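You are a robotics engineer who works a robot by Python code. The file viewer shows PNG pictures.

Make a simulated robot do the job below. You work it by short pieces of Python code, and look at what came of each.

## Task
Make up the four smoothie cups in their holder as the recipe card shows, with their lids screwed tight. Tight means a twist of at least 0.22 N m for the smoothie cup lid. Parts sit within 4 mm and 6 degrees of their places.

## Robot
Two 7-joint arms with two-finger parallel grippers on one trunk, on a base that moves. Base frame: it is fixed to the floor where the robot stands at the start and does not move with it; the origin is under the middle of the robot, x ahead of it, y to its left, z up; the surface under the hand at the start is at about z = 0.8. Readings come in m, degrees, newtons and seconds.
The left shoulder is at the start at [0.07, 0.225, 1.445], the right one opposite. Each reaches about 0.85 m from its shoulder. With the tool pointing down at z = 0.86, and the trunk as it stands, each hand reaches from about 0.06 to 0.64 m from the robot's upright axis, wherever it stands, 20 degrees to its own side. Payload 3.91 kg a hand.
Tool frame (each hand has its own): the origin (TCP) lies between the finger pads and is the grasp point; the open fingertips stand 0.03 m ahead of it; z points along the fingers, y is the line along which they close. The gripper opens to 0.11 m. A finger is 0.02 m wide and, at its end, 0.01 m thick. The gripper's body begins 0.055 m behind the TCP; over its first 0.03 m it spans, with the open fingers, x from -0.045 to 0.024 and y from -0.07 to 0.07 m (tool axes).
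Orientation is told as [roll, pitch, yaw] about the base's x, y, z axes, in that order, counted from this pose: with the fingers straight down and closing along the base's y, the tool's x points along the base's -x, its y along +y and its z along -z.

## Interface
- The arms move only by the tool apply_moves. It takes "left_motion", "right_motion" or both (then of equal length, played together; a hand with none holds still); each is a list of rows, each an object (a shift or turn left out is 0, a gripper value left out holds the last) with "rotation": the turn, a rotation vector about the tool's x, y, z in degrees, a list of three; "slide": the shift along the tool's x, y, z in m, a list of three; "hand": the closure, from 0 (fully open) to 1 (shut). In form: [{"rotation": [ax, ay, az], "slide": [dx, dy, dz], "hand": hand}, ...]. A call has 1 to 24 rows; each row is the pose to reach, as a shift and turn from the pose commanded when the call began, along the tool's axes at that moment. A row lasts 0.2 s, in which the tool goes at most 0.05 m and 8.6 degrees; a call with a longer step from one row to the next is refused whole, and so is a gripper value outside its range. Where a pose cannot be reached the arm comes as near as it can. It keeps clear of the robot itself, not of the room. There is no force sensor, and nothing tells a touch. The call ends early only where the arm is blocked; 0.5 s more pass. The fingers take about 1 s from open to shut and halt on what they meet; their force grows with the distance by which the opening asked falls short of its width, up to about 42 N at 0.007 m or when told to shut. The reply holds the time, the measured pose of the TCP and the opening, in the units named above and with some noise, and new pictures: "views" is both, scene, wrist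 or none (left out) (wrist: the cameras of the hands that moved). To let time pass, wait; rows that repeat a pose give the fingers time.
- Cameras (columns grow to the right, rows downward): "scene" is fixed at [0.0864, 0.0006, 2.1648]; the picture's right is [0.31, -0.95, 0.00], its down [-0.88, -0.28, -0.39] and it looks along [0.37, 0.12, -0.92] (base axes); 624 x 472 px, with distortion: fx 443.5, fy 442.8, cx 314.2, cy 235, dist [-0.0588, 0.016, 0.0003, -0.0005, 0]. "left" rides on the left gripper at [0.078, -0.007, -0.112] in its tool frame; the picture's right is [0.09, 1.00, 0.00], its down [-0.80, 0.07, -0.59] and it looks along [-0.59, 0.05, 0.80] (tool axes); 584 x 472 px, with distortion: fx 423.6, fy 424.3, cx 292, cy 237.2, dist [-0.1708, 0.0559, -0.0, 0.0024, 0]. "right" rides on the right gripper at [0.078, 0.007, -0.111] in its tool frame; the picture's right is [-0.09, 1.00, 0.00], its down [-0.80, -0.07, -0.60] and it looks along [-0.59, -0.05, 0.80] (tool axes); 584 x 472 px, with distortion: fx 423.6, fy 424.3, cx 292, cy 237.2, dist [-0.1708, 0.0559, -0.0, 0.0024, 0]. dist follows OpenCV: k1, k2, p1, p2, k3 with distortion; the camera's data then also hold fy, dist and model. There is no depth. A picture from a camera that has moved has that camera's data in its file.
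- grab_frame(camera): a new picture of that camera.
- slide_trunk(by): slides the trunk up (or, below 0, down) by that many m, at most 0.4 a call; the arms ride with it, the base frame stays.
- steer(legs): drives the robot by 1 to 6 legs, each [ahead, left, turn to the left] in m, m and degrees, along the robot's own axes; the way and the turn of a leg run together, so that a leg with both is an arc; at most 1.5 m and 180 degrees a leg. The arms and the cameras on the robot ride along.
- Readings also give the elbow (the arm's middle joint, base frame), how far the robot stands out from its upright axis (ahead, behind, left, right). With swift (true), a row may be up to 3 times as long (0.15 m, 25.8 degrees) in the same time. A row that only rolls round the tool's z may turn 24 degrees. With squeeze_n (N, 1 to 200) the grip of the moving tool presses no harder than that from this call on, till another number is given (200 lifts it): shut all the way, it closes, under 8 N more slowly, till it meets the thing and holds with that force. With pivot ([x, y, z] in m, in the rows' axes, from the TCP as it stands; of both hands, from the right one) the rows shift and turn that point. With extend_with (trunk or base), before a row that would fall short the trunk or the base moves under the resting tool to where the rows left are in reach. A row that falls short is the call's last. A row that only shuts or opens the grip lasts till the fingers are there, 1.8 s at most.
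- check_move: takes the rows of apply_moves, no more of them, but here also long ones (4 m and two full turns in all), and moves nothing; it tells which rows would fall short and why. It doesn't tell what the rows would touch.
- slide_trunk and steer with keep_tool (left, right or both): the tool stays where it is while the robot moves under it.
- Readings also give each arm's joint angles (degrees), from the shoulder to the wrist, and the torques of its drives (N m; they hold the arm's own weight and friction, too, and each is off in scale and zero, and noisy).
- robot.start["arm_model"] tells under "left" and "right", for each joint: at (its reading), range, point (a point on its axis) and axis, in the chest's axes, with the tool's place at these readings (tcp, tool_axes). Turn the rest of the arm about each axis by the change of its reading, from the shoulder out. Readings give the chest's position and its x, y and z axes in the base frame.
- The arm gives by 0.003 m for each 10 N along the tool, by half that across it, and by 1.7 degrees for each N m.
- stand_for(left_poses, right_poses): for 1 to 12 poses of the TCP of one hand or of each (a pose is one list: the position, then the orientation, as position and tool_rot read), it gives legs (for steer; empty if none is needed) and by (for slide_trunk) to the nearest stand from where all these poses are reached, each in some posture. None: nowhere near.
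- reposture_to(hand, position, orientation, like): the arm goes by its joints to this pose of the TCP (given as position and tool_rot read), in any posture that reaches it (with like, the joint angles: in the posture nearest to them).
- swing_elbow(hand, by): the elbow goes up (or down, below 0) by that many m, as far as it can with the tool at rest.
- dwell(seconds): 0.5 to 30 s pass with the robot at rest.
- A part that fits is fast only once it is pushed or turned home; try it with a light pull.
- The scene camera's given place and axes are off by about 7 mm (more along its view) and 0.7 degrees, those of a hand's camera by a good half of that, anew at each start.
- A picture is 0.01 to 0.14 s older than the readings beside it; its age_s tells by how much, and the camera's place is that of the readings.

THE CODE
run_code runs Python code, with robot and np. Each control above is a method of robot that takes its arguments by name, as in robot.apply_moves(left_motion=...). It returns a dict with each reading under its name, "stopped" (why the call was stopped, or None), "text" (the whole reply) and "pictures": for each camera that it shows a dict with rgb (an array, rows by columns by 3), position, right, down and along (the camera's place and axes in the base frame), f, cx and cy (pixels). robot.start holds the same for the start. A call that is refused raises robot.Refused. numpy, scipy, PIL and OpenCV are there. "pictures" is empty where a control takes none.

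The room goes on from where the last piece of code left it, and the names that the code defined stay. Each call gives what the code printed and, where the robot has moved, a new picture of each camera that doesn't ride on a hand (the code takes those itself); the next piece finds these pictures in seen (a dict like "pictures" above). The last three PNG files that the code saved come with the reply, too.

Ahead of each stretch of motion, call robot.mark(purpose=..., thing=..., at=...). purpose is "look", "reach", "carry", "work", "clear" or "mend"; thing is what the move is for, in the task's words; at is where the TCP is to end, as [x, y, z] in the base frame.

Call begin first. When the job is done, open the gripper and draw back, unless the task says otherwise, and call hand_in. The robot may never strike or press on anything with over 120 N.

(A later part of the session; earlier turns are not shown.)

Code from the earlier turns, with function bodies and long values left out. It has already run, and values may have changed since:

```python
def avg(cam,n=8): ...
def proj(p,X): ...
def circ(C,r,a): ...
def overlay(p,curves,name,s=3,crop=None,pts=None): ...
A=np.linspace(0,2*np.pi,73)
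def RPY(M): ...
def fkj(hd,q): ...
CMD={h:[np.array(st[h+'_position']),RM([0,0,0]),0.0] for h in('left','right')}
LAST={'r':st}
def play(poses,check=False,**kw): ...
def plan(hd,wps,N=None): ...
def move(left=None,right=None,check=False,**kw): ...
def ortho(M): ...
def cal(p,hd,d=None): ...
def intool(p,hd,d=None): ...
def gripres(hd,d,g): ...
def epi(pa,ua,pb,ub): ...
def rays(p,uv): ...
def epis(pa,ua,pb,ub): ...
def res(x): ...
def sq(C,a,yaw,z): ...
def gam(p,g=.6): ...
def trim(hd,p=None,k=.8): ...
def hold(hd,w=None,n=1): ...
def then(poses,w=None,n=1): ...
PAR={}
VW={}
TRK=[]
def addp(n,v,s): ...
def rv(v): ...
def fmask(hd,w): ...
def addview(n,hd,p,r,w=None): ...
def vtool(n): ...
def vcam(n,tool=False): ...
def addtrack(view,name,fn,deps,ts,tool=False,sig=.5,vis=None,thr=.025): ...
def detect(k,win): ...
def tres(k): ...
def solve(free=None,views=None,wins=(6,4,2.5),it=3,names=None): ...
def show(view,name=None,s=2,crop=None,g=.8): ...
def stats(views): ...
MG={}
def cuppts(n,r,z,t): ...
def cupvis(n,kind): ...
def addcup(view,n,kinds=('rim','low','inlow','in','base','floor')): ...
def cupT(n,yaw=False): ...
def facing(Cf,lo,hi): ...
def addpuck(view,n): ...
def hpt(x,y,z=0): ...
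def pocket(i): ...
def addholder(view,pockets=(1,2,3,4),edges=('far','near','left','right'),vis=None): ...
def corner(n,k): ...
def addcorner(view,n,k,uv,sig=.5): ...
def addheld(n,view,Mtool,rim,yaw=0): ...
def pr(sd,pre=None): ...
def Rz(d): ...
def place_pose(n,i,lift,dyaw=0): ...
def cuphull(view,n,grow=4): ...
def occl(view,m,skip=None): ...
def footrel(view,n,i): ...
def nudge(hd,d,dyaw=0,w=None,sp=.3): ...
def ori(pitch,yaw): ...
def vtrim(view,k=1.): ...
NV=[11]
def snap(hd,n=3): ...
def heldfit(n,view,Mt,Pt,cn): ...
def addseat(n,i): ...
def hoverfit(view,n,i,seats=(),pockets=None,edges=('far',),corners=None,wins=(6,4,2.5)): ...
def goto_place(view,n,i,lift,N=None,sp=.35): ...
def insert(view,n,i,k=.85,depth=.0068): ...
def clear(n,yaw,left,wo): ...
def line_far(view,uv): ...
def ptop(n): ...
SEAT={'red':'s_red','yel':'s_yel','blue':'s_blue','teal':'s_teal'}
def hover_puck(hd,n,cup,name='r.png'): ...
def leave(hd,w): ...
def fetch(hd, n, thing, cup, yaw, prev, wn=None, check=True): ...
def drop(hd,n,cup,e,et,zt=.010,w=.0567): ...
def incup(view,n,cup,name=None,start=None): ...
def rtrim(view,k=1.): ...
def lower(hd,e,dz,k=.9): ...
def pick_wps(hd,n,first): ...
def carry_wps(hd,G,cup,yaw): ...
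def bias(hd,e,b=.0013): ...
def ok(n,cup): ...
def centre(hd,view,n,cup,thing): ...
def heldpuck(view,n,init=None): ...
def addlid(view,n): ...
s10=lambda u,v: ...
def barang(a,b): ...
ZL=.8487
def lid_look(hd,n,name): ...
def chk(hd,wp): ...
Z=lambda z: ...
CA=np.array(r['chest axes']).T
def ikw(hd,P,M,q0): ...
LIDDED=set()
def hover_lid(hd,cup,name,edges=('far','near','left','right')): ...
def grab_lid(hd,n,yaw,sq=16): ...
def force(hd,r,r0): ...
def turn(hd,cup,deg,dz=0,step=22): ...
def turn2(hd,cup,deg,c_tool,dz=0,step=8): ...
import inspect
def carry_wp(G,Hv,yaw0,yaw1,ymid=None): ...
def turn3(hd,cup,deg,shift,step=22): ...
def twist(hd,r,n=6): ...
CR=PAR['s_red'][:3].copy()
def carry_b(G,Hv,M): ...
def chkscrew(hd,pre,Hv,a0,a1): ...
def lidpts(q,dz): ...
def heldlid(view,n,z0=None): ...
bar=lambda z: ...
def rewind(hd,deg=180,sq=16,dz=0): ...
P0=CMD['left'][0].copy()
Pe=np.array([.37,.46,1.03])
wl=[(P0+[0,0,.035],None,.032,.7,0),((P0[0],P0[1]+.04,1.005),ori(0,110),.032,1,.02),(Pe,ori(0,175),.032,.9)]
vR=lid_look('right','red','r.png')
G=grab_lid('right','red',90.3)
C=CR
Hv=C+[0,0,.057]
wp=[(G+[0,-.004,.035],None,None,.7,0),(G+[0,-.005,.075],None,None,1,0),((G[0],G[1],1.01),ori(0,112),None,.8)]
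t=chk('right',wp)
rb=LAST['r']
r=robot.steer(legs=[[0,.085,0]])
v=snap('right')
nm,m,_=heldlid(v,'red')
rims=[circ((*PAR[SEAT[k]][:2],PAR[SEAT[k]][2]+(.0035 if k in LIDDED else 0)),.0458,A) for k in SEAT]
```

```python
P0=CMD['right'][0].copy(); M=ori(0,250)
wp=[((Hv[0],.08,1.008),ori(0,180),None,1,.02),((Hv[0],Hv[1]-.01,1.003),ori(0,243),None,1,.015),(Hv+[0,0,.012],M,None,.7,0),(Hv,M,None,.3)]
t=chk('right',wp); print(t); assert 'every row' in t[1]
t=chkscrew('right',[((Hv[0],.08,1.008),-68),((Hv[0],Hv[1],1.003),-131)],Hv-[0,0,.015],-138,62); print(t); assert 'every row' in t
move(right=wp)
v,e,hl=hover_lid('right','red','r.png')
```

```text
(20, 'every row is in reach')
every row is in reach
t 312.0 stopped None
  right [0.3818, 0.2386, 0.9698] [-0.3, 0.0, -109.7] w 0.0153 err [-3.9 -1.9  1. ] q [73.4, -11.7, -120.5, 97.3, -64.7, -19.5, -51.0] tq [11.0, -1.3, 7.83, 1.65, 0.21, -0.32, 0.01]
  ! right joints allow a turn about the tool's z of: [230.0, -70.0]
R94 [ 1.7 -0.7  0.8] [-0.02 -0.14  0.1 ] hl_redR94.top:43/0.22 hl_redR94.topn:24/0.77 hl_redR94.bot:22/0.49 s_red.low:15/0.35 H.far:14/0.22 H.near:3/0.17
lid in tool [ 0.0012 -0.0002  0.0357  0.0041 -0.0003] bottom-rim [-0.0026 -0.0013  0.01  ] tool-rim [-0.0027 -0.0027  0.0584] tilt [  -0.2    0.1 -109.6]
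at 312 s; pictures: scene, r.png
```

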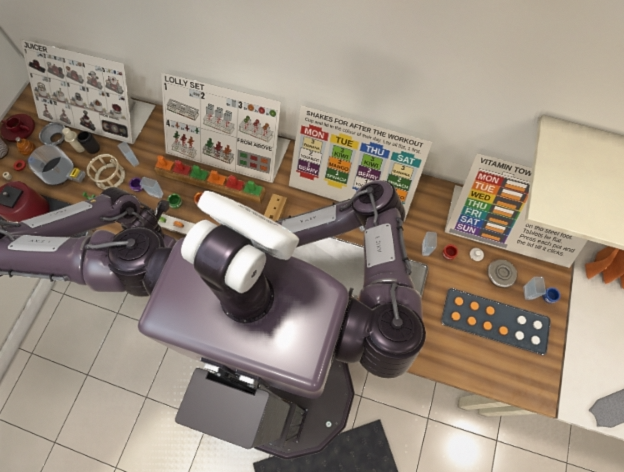

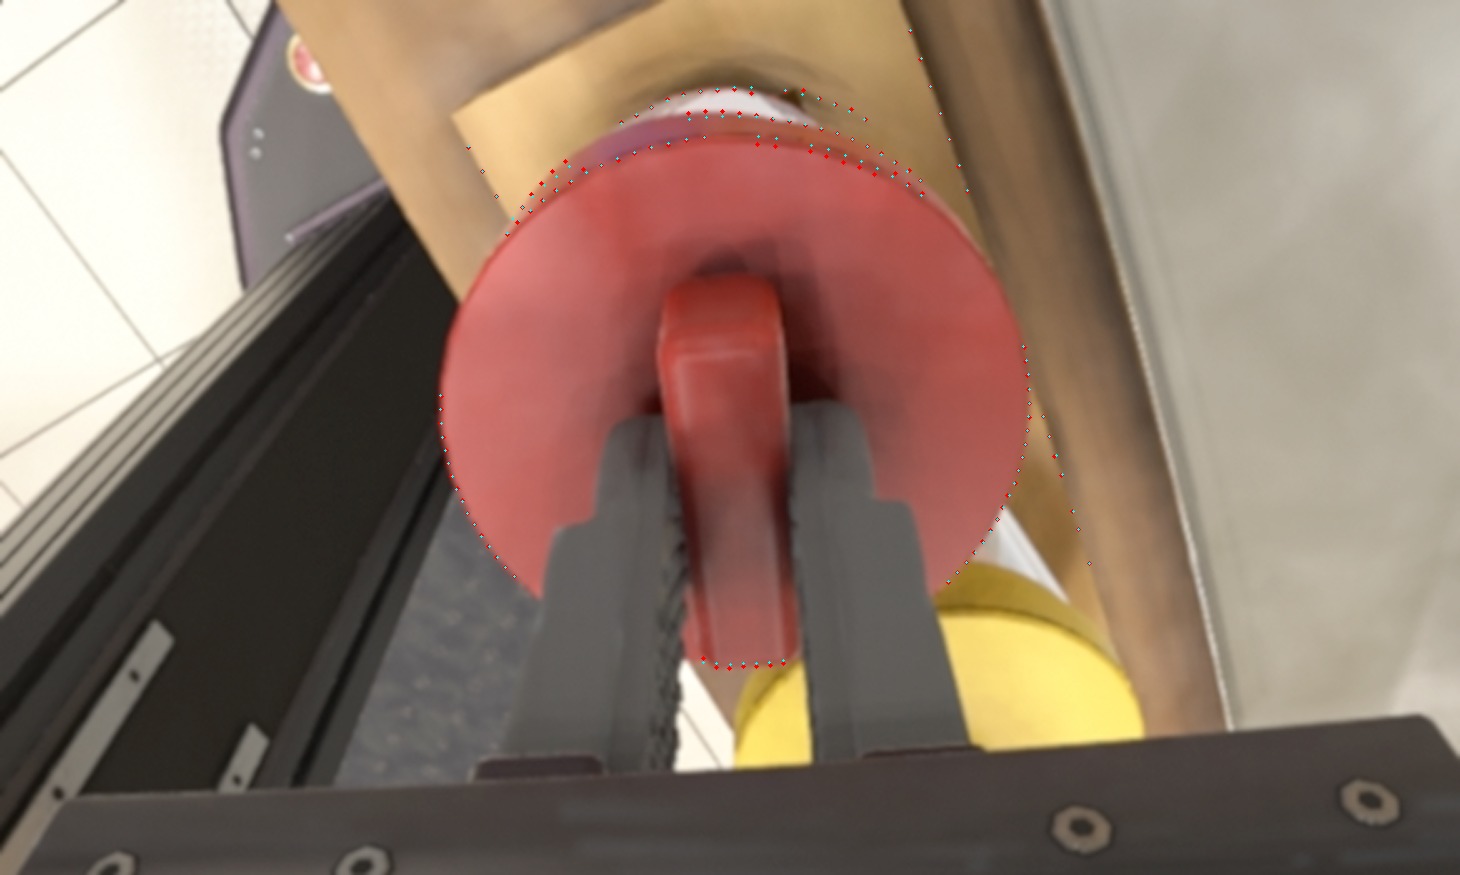

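```python
print(PAR['H'] if 'H' in PAR else [k for k in PAR if k.startswith('H')])
def addlidded(view,k):
    s=SEAT[k]; nm='t_'+k
    if nm not in PAR: addp(nm,[PAR[s][0],PAR[s][1],PAR[s][2]+.0035],[.0008,.0008,.0005])
    addtrack(view,nm+'.top',lambda t:circ(PAR[nm],PAR['lid'][0],t),[nm,'lid'],np.linspace(0,2*np.pi,90,endpoint=False))
rims=[circ((*PAR[SEAT[k]][:2],PAR[SEAT[k]][2]+(.0035 if k in LIDDED else 0)),.0458,A) for k in SEAT if k in LIDDED]
for k in TRK:
    if k['view']==v and k['name'].startswith(('H.','s_')): rims.append(k['fn'](k['ts']))
overlay(gam(vcam(v),.8),rims,'r.png',3,(150,0,500,320))
```

```text
[]
at 312 s; pictures: r.png
```

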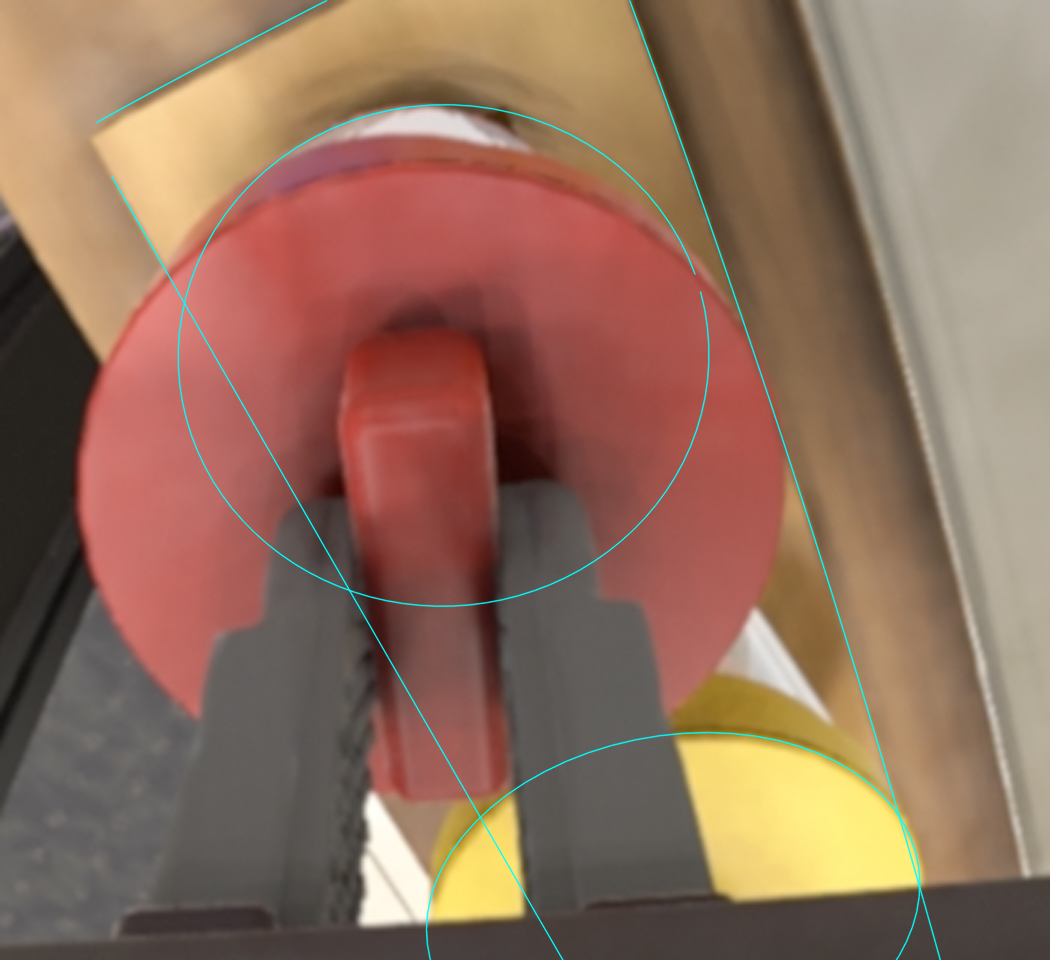

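```python
def hover2(hd,cup,name):
    v=snap(hd); nm,m,cen=heldlid(v,cup); s_=SEAT[cup]; ks=list(SEAT); i=ks.index(cup)
    addholder(v,(),('far','near','left','right'))
    d=lambda:PAR['hdim']; addtrack(v,'H.left',lambda t:hpt(t*d()[3],d()[2]),['hold','hdim'],np.linspace(-.9,.9,16),thr=.015)
    for j in ks: occl(v,cuphull(v,SEAT[j],8 if j in LIDDED else 4),skip='t_')
    nb=[ks[j] for j in(i-1,i+1) if 0<=j<4 and ks[j] in LIDDED]
    for j in nb: addlidded(v,j)
    occl(v,m); solve(['v_'+v],[v],wins=(6,4,2.5),names=['t_','H']); stats([v])
    P,M=vtool(v); e=P+M@cen()-PAR[s_][:3]; print('lid in tool',PAR[nm],'bottom-rim',e,'tool-rim',P-PAR[s_][:3],'tilt',RPY(M).round(1))
    if name: show(v,name,2.5,(0,0,584,350))
    return v,e,nm
v,e,hl=hover2('right','red','r.png')
```

```text
R95 [1.7 0.9 1. ] [ 0.05 -0.16  0.07] hl_redR95.top:43/0.19 hl_redR95.topn:21/0.62 hl_redR95.bot:21/0.76 H.far:15/0.25 H.near:3/0.23 H.left:8/0.14 t_yel.top:23/0.23
lid in tool [ 0.0012 -0.0002  0.0357  0.0001  0.0006] bottom-rim [-0.0026  0.0004  0.0101] tool-rim [-0.0027 -0.0011  0.0585] tilt [  -0.2    0.2 -109.7]
at 312 s; pictures: r.png
```

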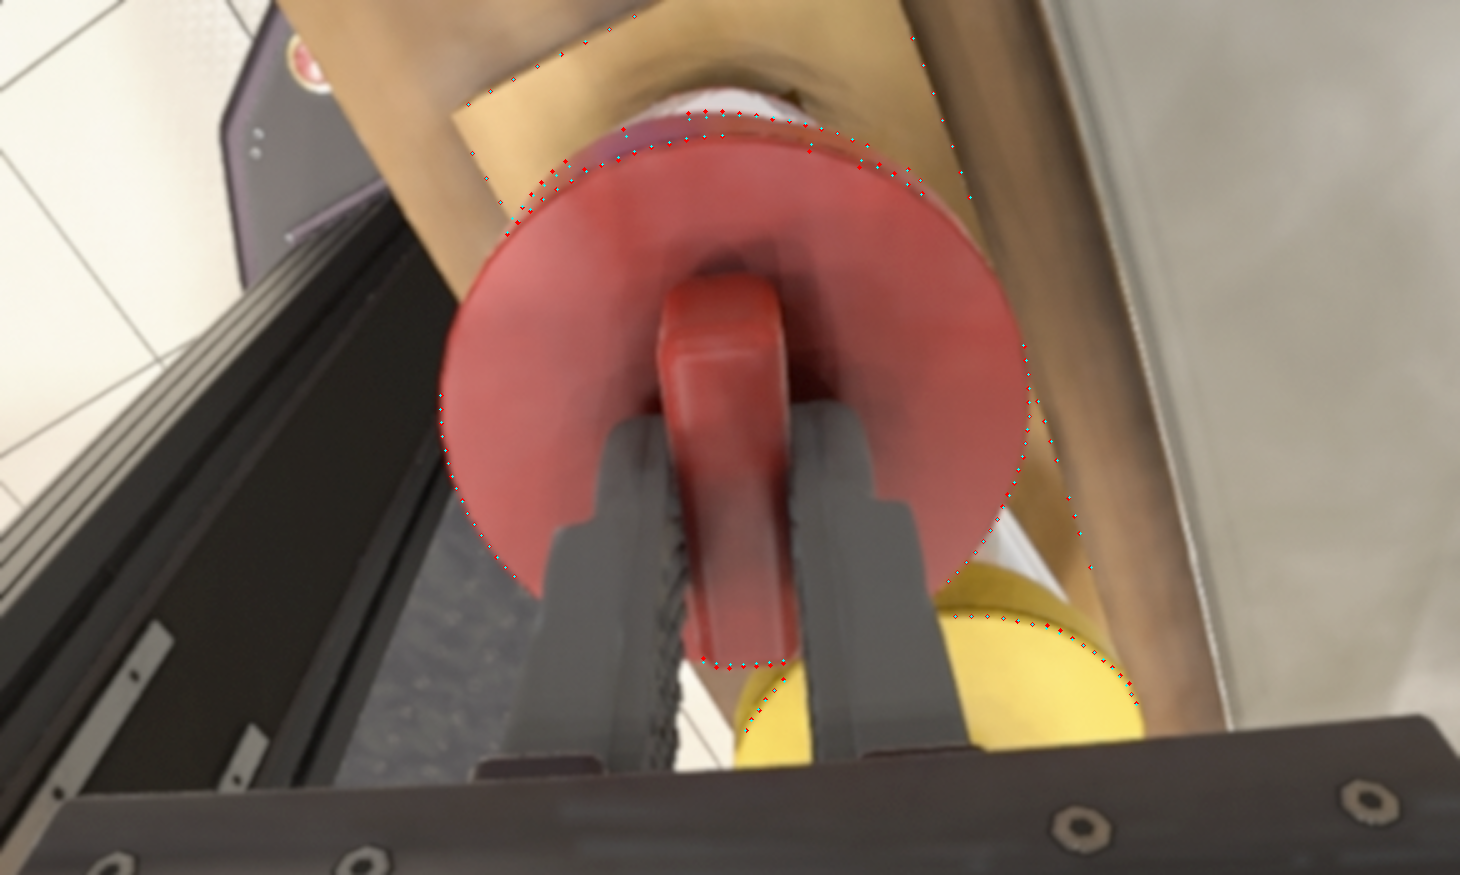

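```python
P,M,g=CMD['right']; cx=np.array([-.95*e[0],-.95*e[1],0]); r0=LAST['r']
r=play({'right':[(P+cx+[0,0,-z],M,g) for z in (.004,.009,.0135,.0175)]})
print(force('right',r,r0))
v,e,hl=hover2('right','red','r.png')
```

```text
t 313.4 stopped None
  right [0.3854, 0.2363, 0.9582] [-0.3, 0.2, -109.4] w 0.0154 err [-2.8 -3.8  6.9] q [69.8, -10.1, -119.9, 94.9, -64.9, -21.9, -55.2] tq [7.92, -2.22, 4.51, -1.08, 1.4, -0.92, 0.0]
  ! right joints allow a turn about the tool's z of: [240.0, -80.0]
[-1.  -5.5 20.3]
R96 [0.7 0.7 1.3] [0.07 0.01 0.13] hl_redR96.top:41/0.39 hl_redR96.topn:18/0.97 hl_redR96.bot:28/0.19 H.far:17/0.28 H.near:3/0.04 H.left:8/0.24 t_yel.top:18/0.56
lid in tool [ 0.0008 -0.0001  0.0321  0.0103  0.0027] bottom-rim [-0.0003 -0.0016  0.0029] tool-rim [-0.0003 -0.0028  0.0478] tilt [  -0.4    0.3 -109.2]
at 313 s; pictures: scene, r.png
```

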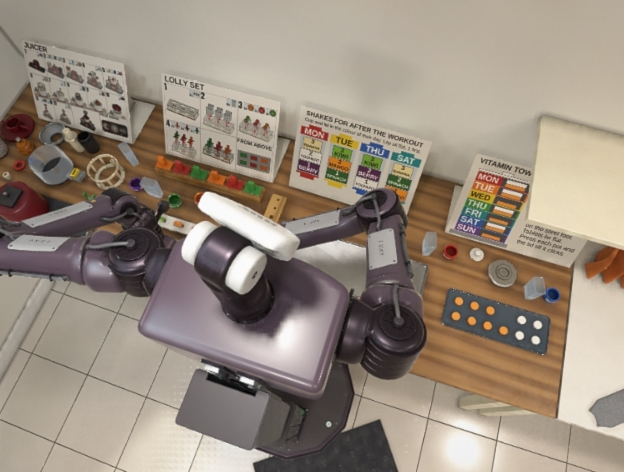

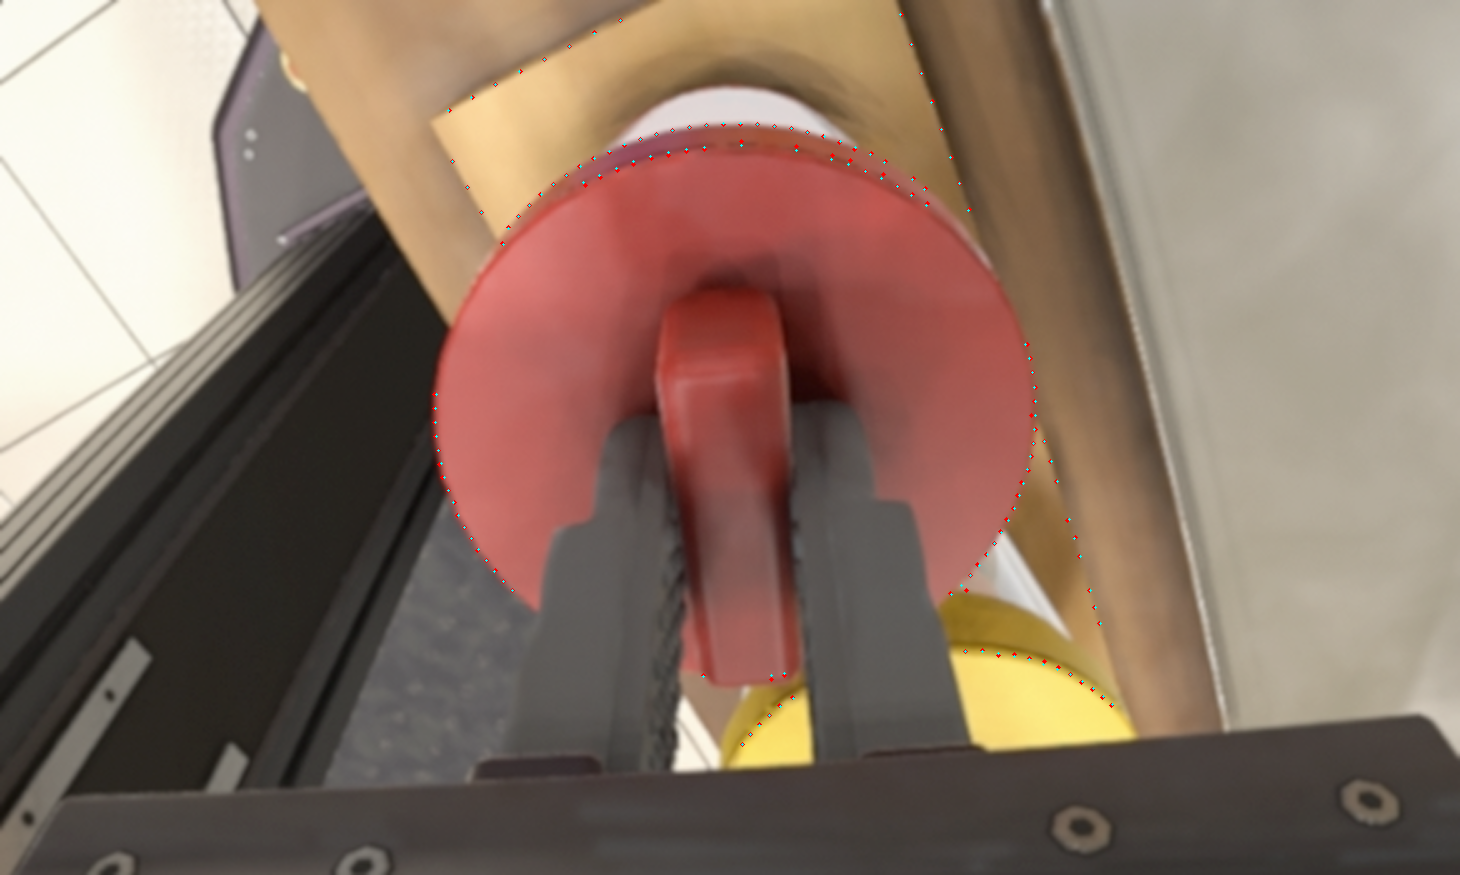

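```python
print({k:PAR[SEAT[k]].round(4) for k in SEAT})
def wrench(hd,r,r0):
    _,_,J,_=fkj(hd,r[hd+'_joint angles']); dt=np.array(r[hd+'_joint torques'])-np.array(r0[hd+'_joint torques']); w=1/np.array([.6,.6,.55,.45,.15,.15,.06])
    W=np.linalg.lstsq(np.r_[(-J.T*w[:,None]),np.diag([1/8,1/8,1/30,1/1,1/1,1/.3])],np.r_[dt*w,np.zeros(6)],rcond=None)[0]; return (CA@W[:3]).round(1),(CA@W[3:]).round(2)
print(wrench('right',r,r0))
import PIL.Image as I
a=[I.fromarray(VW[n]['p']['rgb'][15:135,190:400]).resize((1050,600),I.BICUBIC) for n in('R95','R96')]
o=I.new('RGB',(1050,1200)); o.paste(a[0],(0,0)); o.paste(a[1],(0,600)); o.save('m.png')
```

```text
{'red': array([ 0.3857,  0.2405,  0.9118,  0.0006, -0.003 ,  0.    ]), 'yel': array([0.3852, 0.1359, 0.9132, 0.002 , 0.0028, 0.    ]), 'blue': array([0.3848, 0.0316, 0.9129, 0.0015, 0.0005, 0.    ]), 'teal': array([ 0.3856, -0.072 ,  0.912 ,  0.0021,  0.0008,  0.    ])}
(array([-0.3, -5.8, 20.8]), array([ 0.4 ,  1.04, -0.07]))
at 313 s; pictures: m.png
```

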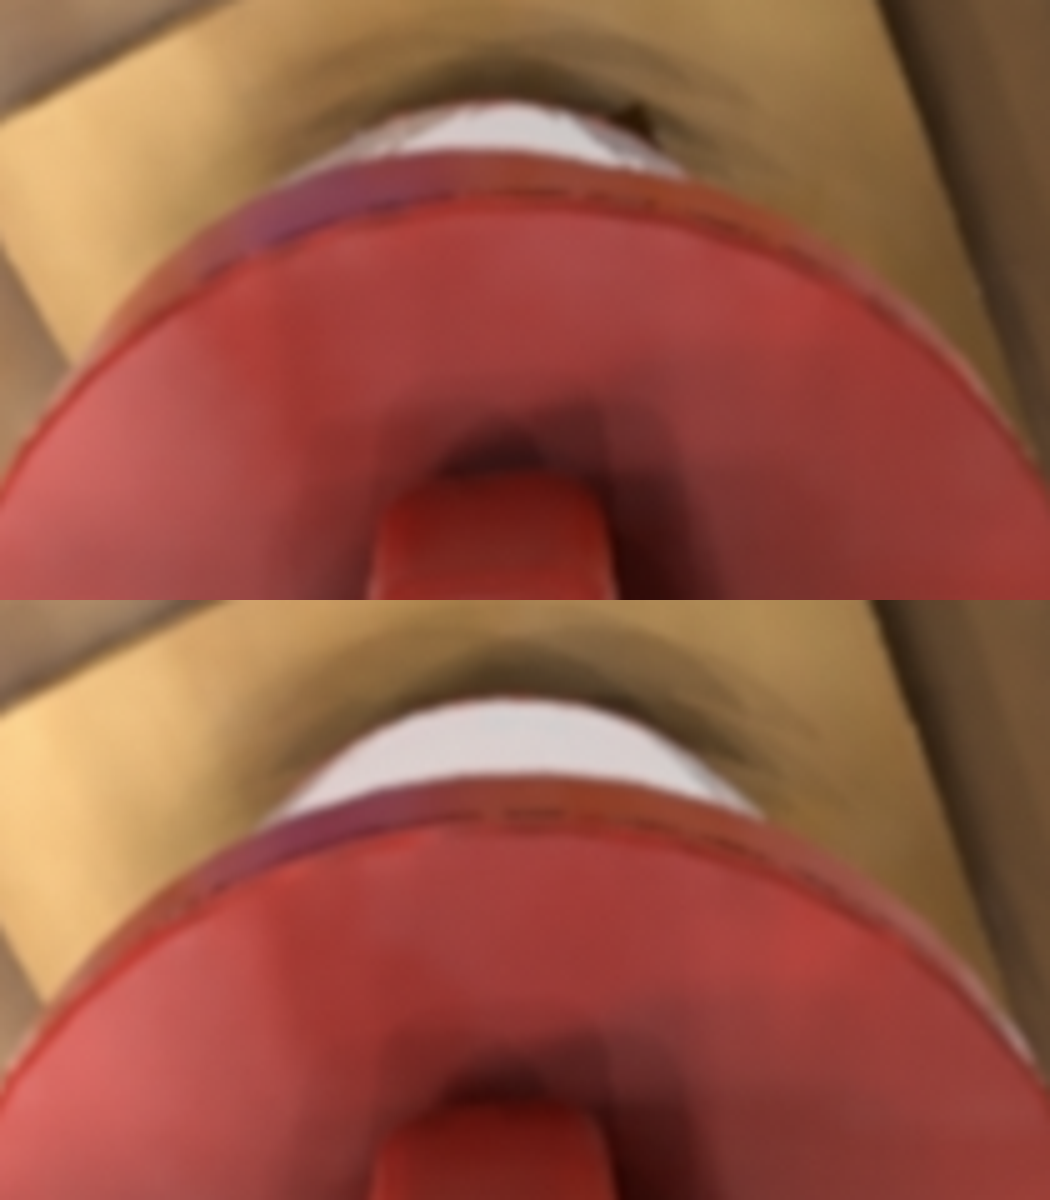

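```python
print(PAR['cup'].round(4),PAR['hdim'].round(4),PAR['hold'].round(4))
def footov(view,cup,fn,dz=0,box=(190,15,400,135)):
    cu=PAR['cup']; n=SEAT[cup]; i=list(SEAT).index(cup)+1; d=PAR['hdim']; h=d[1]/2; y0=(2.5-i)*d[0]
    sq=np.concatenate([hpt(np.array([a]),np.array([y0+b])) for a,b in((h,h),(h,-h),(-h,-h),(-h,h),(h,h))])
    overlay(gam(vcam(view),.9),[cuppts(n,cu[4],cu[5],A)+[0,0,dz],sq],fn,4,box); return I.open(fn).copy()
ims=[footov('R95','red','t.png'),footov('R96','red','t.png'),footov('R77','yel','t.png'),footov('R78','yel','t.png'),footov('R80','yel','t.png'),footov('L86','blue','t.png')]
o=I.new('RGB',(1680,1440))
for k,im in enumerate(ims): o.paste(im,((k%2)*840,(k//2)*480))
o.save('m.png'); import os; os.remove('t.png')
```

```text
[0.0979 0.0419 0.0393 0.0217 0.034  0.0117 0.0124 0.031  0.0457] [0.1039 0.0476 0.2098 0.0527] [0.3856 0.0843 0.0003 0.8206]
at 313 s; pictures: m.png
```

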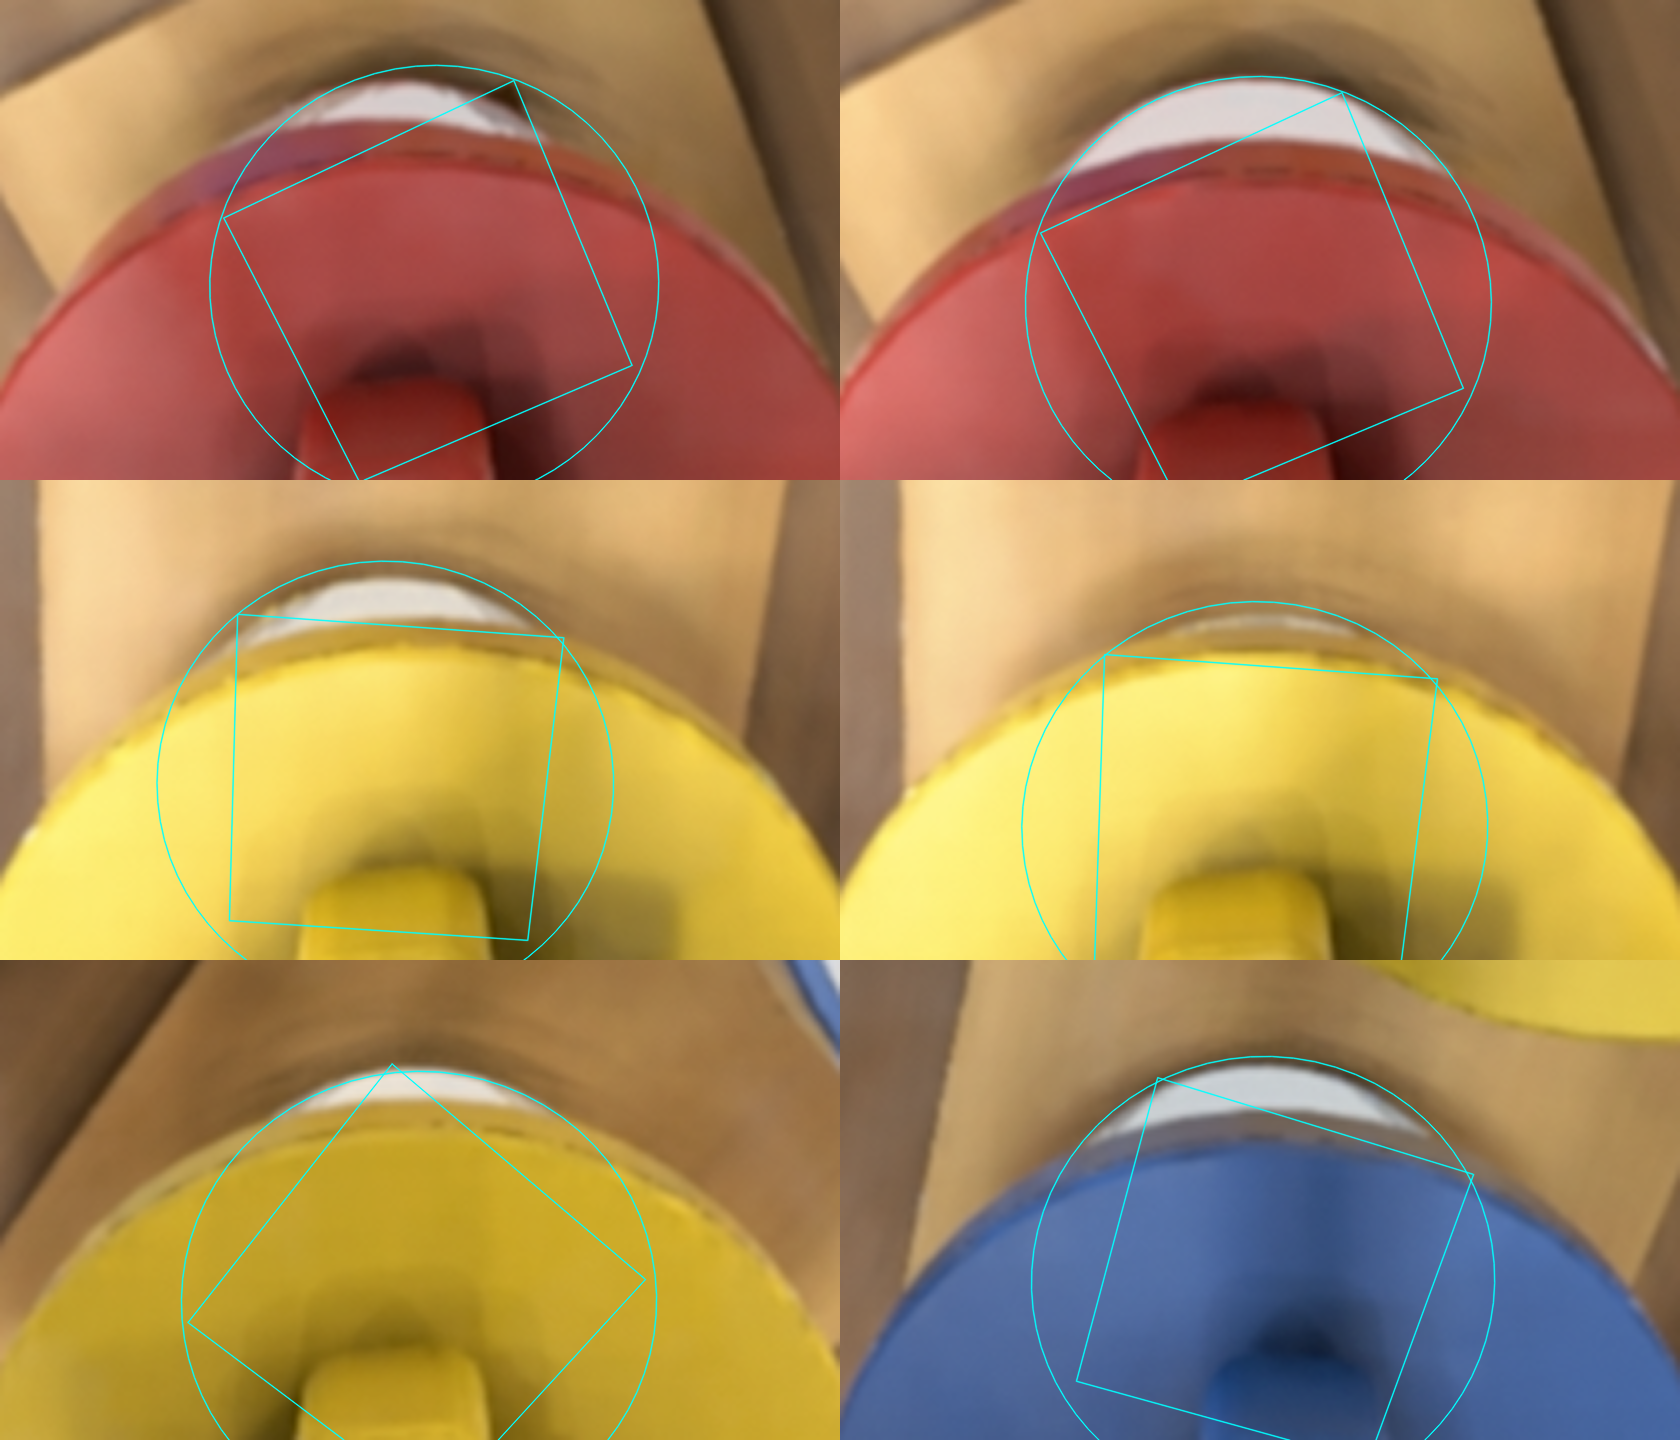

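```python
Pl=np.array([.40,.46,.985]); wl=[(Pl,ori(-20,232),.032,.9)]
print(ori(-20,232)[:,2])
t=chk('left',wl); print(t); assert 'every row' in t[1]
robot.mark(purpose='mend',thing='red smoothie cup lid',at=(CMD['right'][0]+[0,0,.005]).tolist())
P,M,g=CMD['right']; rp=LAST['r']
pl=plan('left',wl); pr=[(P+[0,0,.0025],M,g),(P+[0,0,.005],M,g)]
r=play({'left':pl,'right':pr})
print(wrench('right',r,r0))
v,e,hl=hover2('right','red','r.png')
vl=snap('left')
cu=PAR['cup']; cur=[]
for k in('red','yel'):
    n=SEAT[k]; cur+=[cuppts(n,cu[4],cu[5],A),cuppts(n,cu[1],cu[0]-cu[3],A),cuppts(n,cu[1],cu[0],A)]
d=PAR['hdim']; cur.append(np.concatenate([hpt(np.array([a*d[3]]),np.array([b*d[2]])) for a,b in((1,1),(1,0.5),(1,0),(-1,0),(-1,.5),(-1,1),(0,1),(1,1))]))
uv=proj(vcam(vl),np.array([[.386,.24,.87]]))[0]; print(uv); x0=int(np.clip(uv[0]-110,0,364)); y0=int(np.clip(uv[1]-110,0,252))
a=overlay(gam(vcam(vl),.8),cur,None,4,(x0,y0,x0+220,y0+220)); b=overlay(gam(vcam(vl),.8),[],None,4,(x0,y0,x0+220,y0+220))
I.fromarray(np.hstack([a,b])).save('l.png')
```

```text
[-0.2106 -0.2695 -0.9397]
(10, 'every row is in reach')
t 315.9 stopped None
  left [0.3998, 0.4615, 0.984] [-0.1, -19.8, -127.8] w 0.0325 err [-0.2  1.5 -1. ] q [73.8, 81.7, -119.8, 116.5, -51.7, -1.5, -9.9] tq [6.42, 1.93, 4.71, 3.51, -0.1, 0.36, 0.0]
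  right [0.3858, 0.2366, 0.9583] [-0.5, 0.3, -109.5] w 0.0153 err [-2.4 -3.5  2. ] q [69.8, -10.0, -119.9, 95.1, -64.9, -22.0, -55.0] tq [10.83, -2.15, 7.23, 0.53, 0.53, -0.78, 0.01]
  ! left joints allow a turn about the tool's z of: [160.0, -180.0]
  ! right joints allow a turn about the tool's z of: [240.0, -80.0]
(array([-1. , -2.2,  4.7]), array([ 0.3 ,  0.68, -0.03]))
R97 [0.8 0.6 1.2] [ 0.05 -0.03  0.09] hl_redR97.top:37/0.33 hl_redR97.topn:21/1.07 hl_redR97.bot:29/0.20 H.far:17/0.25 H.near:3/0.02 H.left:8/0.07 t_yel.top:16/0.63
lid in tool [ 0.0008 -0.0002  0.0321  0.0113  0.0027] bottom-rim [ 0.     -0.0012  0.0029] tool-rim [ 0.0002 -0.0026  0.0478] tilt [  -0.5    0.4 -109.4]
[424.6218 257.5186]
at 316 s; pictures: scene, r.png, l.png
```

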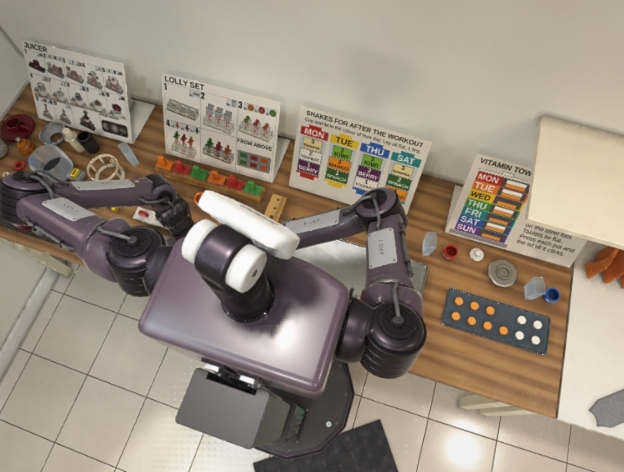

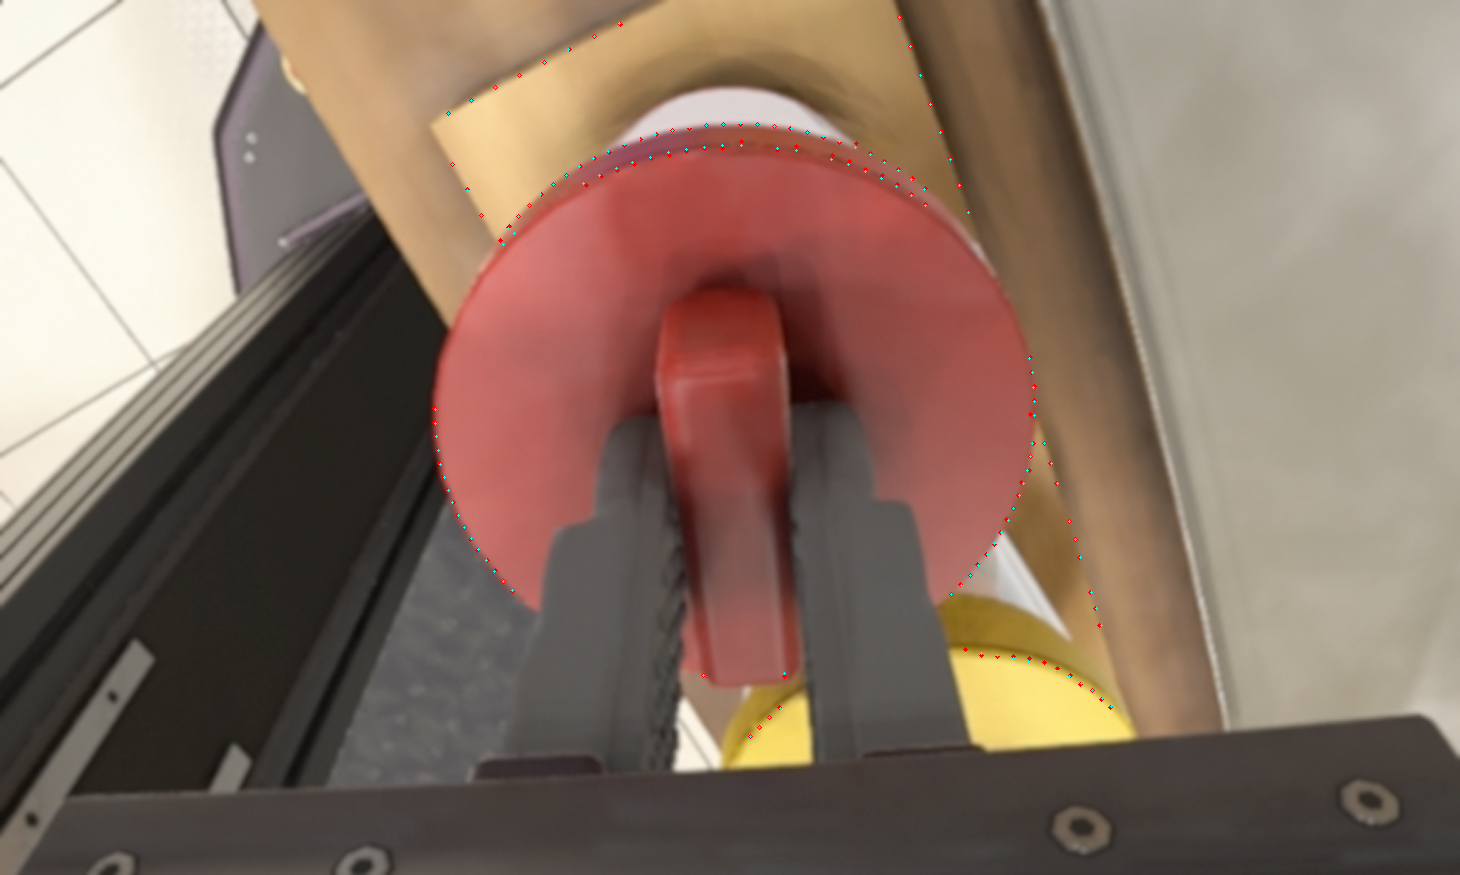

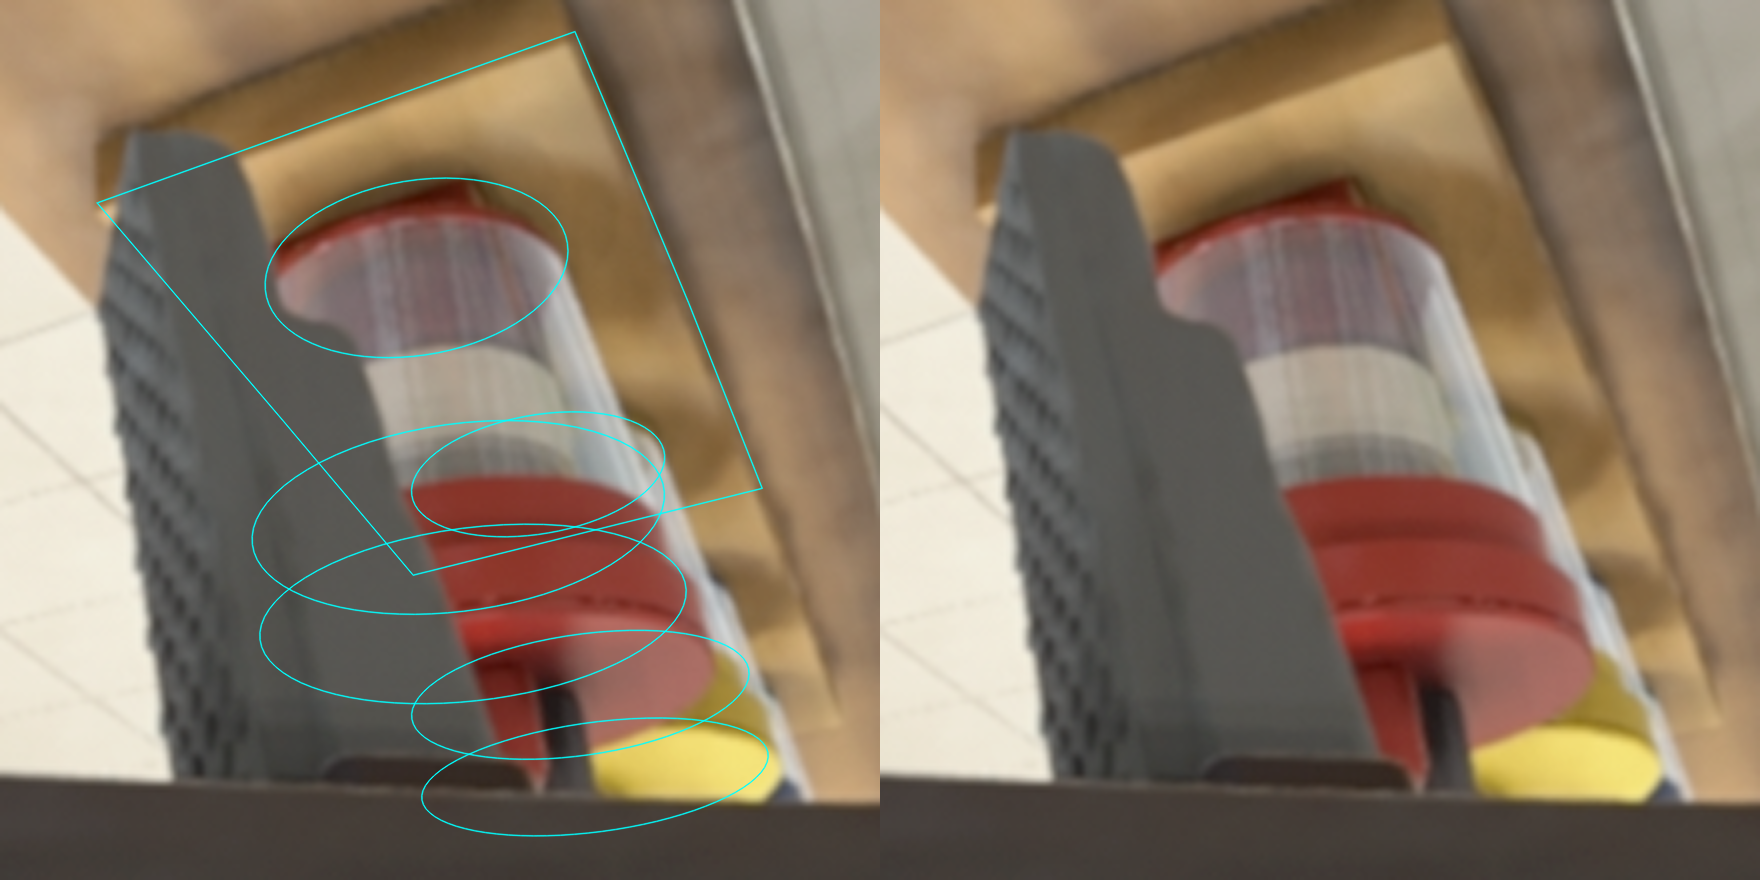

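```python
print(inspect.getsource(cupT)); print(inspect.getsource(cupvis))
NV[0]+=1; vl='L'+str(NV[0]); addview(vl,'left',avg('left',8),LAST['r'])
ts=np.linspace(-.9,.9,16); d=lambda:PAR['hdim']
addtrack(vl,'H.left',lambda t:hpt(t*d()[3],d()[2]),['hold','hdim'],ts,thr=.015)
addtrack(vl,'H.far',lambda t:hpt(d()[3],t*d()[2]),['hold','hdim'],np.linspace(-.97,.97,50),thr=.015)
addtrack(vl,'H.near',lambda t:hpt(-d()[3],t*d()[2]),['hold','hdim'],np.linspace(.8,.99,8),thr=.015)
addp('v_'+vl,np.zeros(6),[.001]*3+[np.radians(.25)]*3)
solve(['v_'+vl],[vl],wins=(5,3,2),names=['H.']); stats([vl])
addp('x_red',PAR['s_red']+[0,0,.006,0,0,0],[.004,.004,.006,.02,.02,.05]); PAR['x_red']=PAR['s_red']+[0,0,.008,0,0,0]
cu=PAR['cup']; cam=vcam(vl)
h=PAR['hdim'][1]/2; y0=1.5*PAR['hdim'][0]
sq=np.concatenate([hpt(np.array([a]),np.array([y0+b])) for a,b in((h,h),(h,-h),(-h,-h),(-h,h),(h,h))])
box=(365,160,485,290)
a=overlay(gam(cam,.7),[sq,cuppts('x_red',cu[4],cu[5],A),cuppts('x_red',cu[1],cu[0]-cu[3],A),np.concatenate([hpt(np.array([a*d()[3]]),np.array([b*d()[2]])) for a,b in((1,0),(1,.5),(1,1),(0,1),(-1,1))])],None,8,box); b=overlay(gam(cam,.7),[],None,8,box)
I.fromarray(np.hstack([a,b])).save('l.png')
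```

```text
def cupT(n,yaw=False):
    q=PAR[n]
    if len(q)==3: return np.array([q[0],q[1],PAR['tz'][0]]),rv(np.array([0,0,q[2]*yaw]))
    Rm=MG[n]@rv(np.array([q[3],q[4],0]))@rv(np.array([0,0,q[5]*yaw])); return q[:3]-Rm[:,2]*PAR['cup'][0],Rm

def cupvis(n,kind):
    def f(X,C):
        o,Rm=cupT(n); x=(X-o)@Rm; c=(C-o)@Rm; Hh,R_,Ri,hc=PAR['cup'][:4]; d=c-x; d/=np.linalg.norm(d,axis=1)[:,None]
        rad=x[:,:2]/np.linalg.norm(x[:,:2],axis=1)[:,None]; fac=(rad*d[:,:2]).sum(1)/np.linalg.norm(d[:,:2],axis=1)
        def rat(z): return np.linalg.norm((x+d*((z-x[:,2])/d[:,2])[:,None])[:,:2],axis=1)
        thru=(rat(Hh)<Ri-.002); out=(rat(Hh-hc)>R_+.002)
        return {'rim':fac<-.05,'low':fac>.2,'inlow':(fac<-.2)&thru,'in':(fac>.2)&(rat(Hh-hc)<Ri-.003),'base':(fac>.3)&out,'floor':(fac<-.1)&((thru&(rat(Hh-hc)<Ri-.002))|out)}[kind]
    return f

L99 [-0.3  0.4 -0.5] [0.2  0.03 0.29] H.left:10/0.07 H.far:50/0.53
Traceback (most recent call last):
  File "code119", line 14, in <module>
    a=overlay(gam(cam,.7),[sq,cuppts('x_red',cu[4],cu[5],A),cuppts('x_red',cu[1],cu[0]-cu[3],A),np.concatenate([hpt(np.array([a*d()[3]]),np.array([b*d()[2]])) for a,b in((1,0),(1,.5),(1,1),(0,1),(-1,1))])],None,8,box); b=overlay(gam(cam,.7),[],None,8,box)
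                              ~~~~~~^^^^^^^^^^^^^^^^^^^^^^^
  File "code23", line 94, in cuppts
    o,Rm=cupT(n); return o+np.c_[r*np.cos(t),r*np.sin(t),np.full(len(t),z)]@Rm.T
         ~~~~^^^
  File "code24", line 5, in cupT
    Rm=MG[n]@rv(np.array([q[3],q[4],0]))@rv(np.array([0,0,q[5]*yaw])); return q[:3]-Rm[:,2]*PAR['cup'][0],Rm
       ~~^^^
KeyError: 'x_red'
at 316 s; pictures: none, as the robot has not moved
```

```python
MG['x_red']=MG['s_red'].copy(); print(MG['s_red'].round(3))
def fitraised(vl,z0=.008):
    addp('x_red',PAR['s_red']+[0,0,z0,0,0,0],[.003,.003,.006,.02,.02,.05]); PAR['x_red']=PAR['s_red']+[0,0,z0,0,0,0]
    addcup(vl,'x_red',('low','base')); sd=solve(['x_red'],[vl],wins=(5,3,2),names=['x_red']); stats([vl]); print('cup - seated',(PAR['x_red']-PAR['s_red']).round(4),sd['x_red'].round(4))
fitraised(vl)
cam=vcam(vl)
def foot(n,z,w=None):
    w=(PAR['cup'][8] if w is None else w)/2; o,Rm=cupT(n,True); return o+np.array([[w,w,z],[w,-w,z],[-w,-w,z],[-w,w,z],[w,w,z]])@Rm.T
edge=np.concatenate([hpt(np.array([a*d()[3]]),np.array([b*d()[2]])) for a,b in((1,0),(1,.5),(1,1),(0,1),(-1,1))])
a=overlay(gam(cam,.7),[sq,cuppts('x_red',cu[4],cu[5],A),cuppts('x_red',cu[1],cu[0]-cu[3],A),edge],None,8,box); b=overlay(gam(cam,.7),[],None,8,box)
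I.fromarray(np.hstack([a,b])).save('l.png')
box2=(375,180,455,225)
a=overlay(gam(cam,.6),[sq,foot('x_red',0)],None,16,box2); b=overlay(gam(cam,.6),[],None,16,box2)
I.fromarray(np.vstack([a,b])).save('m.png')
```

```text
[[1. 0. 0.]
 [0. 1. 0.]
 [0. 0. 1.]]
L99 [-0.3  0.4 -0.5] [0.2  0.03 0.29] H.left:10/0.07 H.far:50/0.53 x_red.low:18/0.15 x_red.base:26/0.21
cup - seated [-0.0005  0.0019  0.01    0.0311  0.0019  0.    ] [0.0007 0.0025 0.0017 0.011  0.0089 0.05  ]
at 316 s; pictures: l.png, m.png
```

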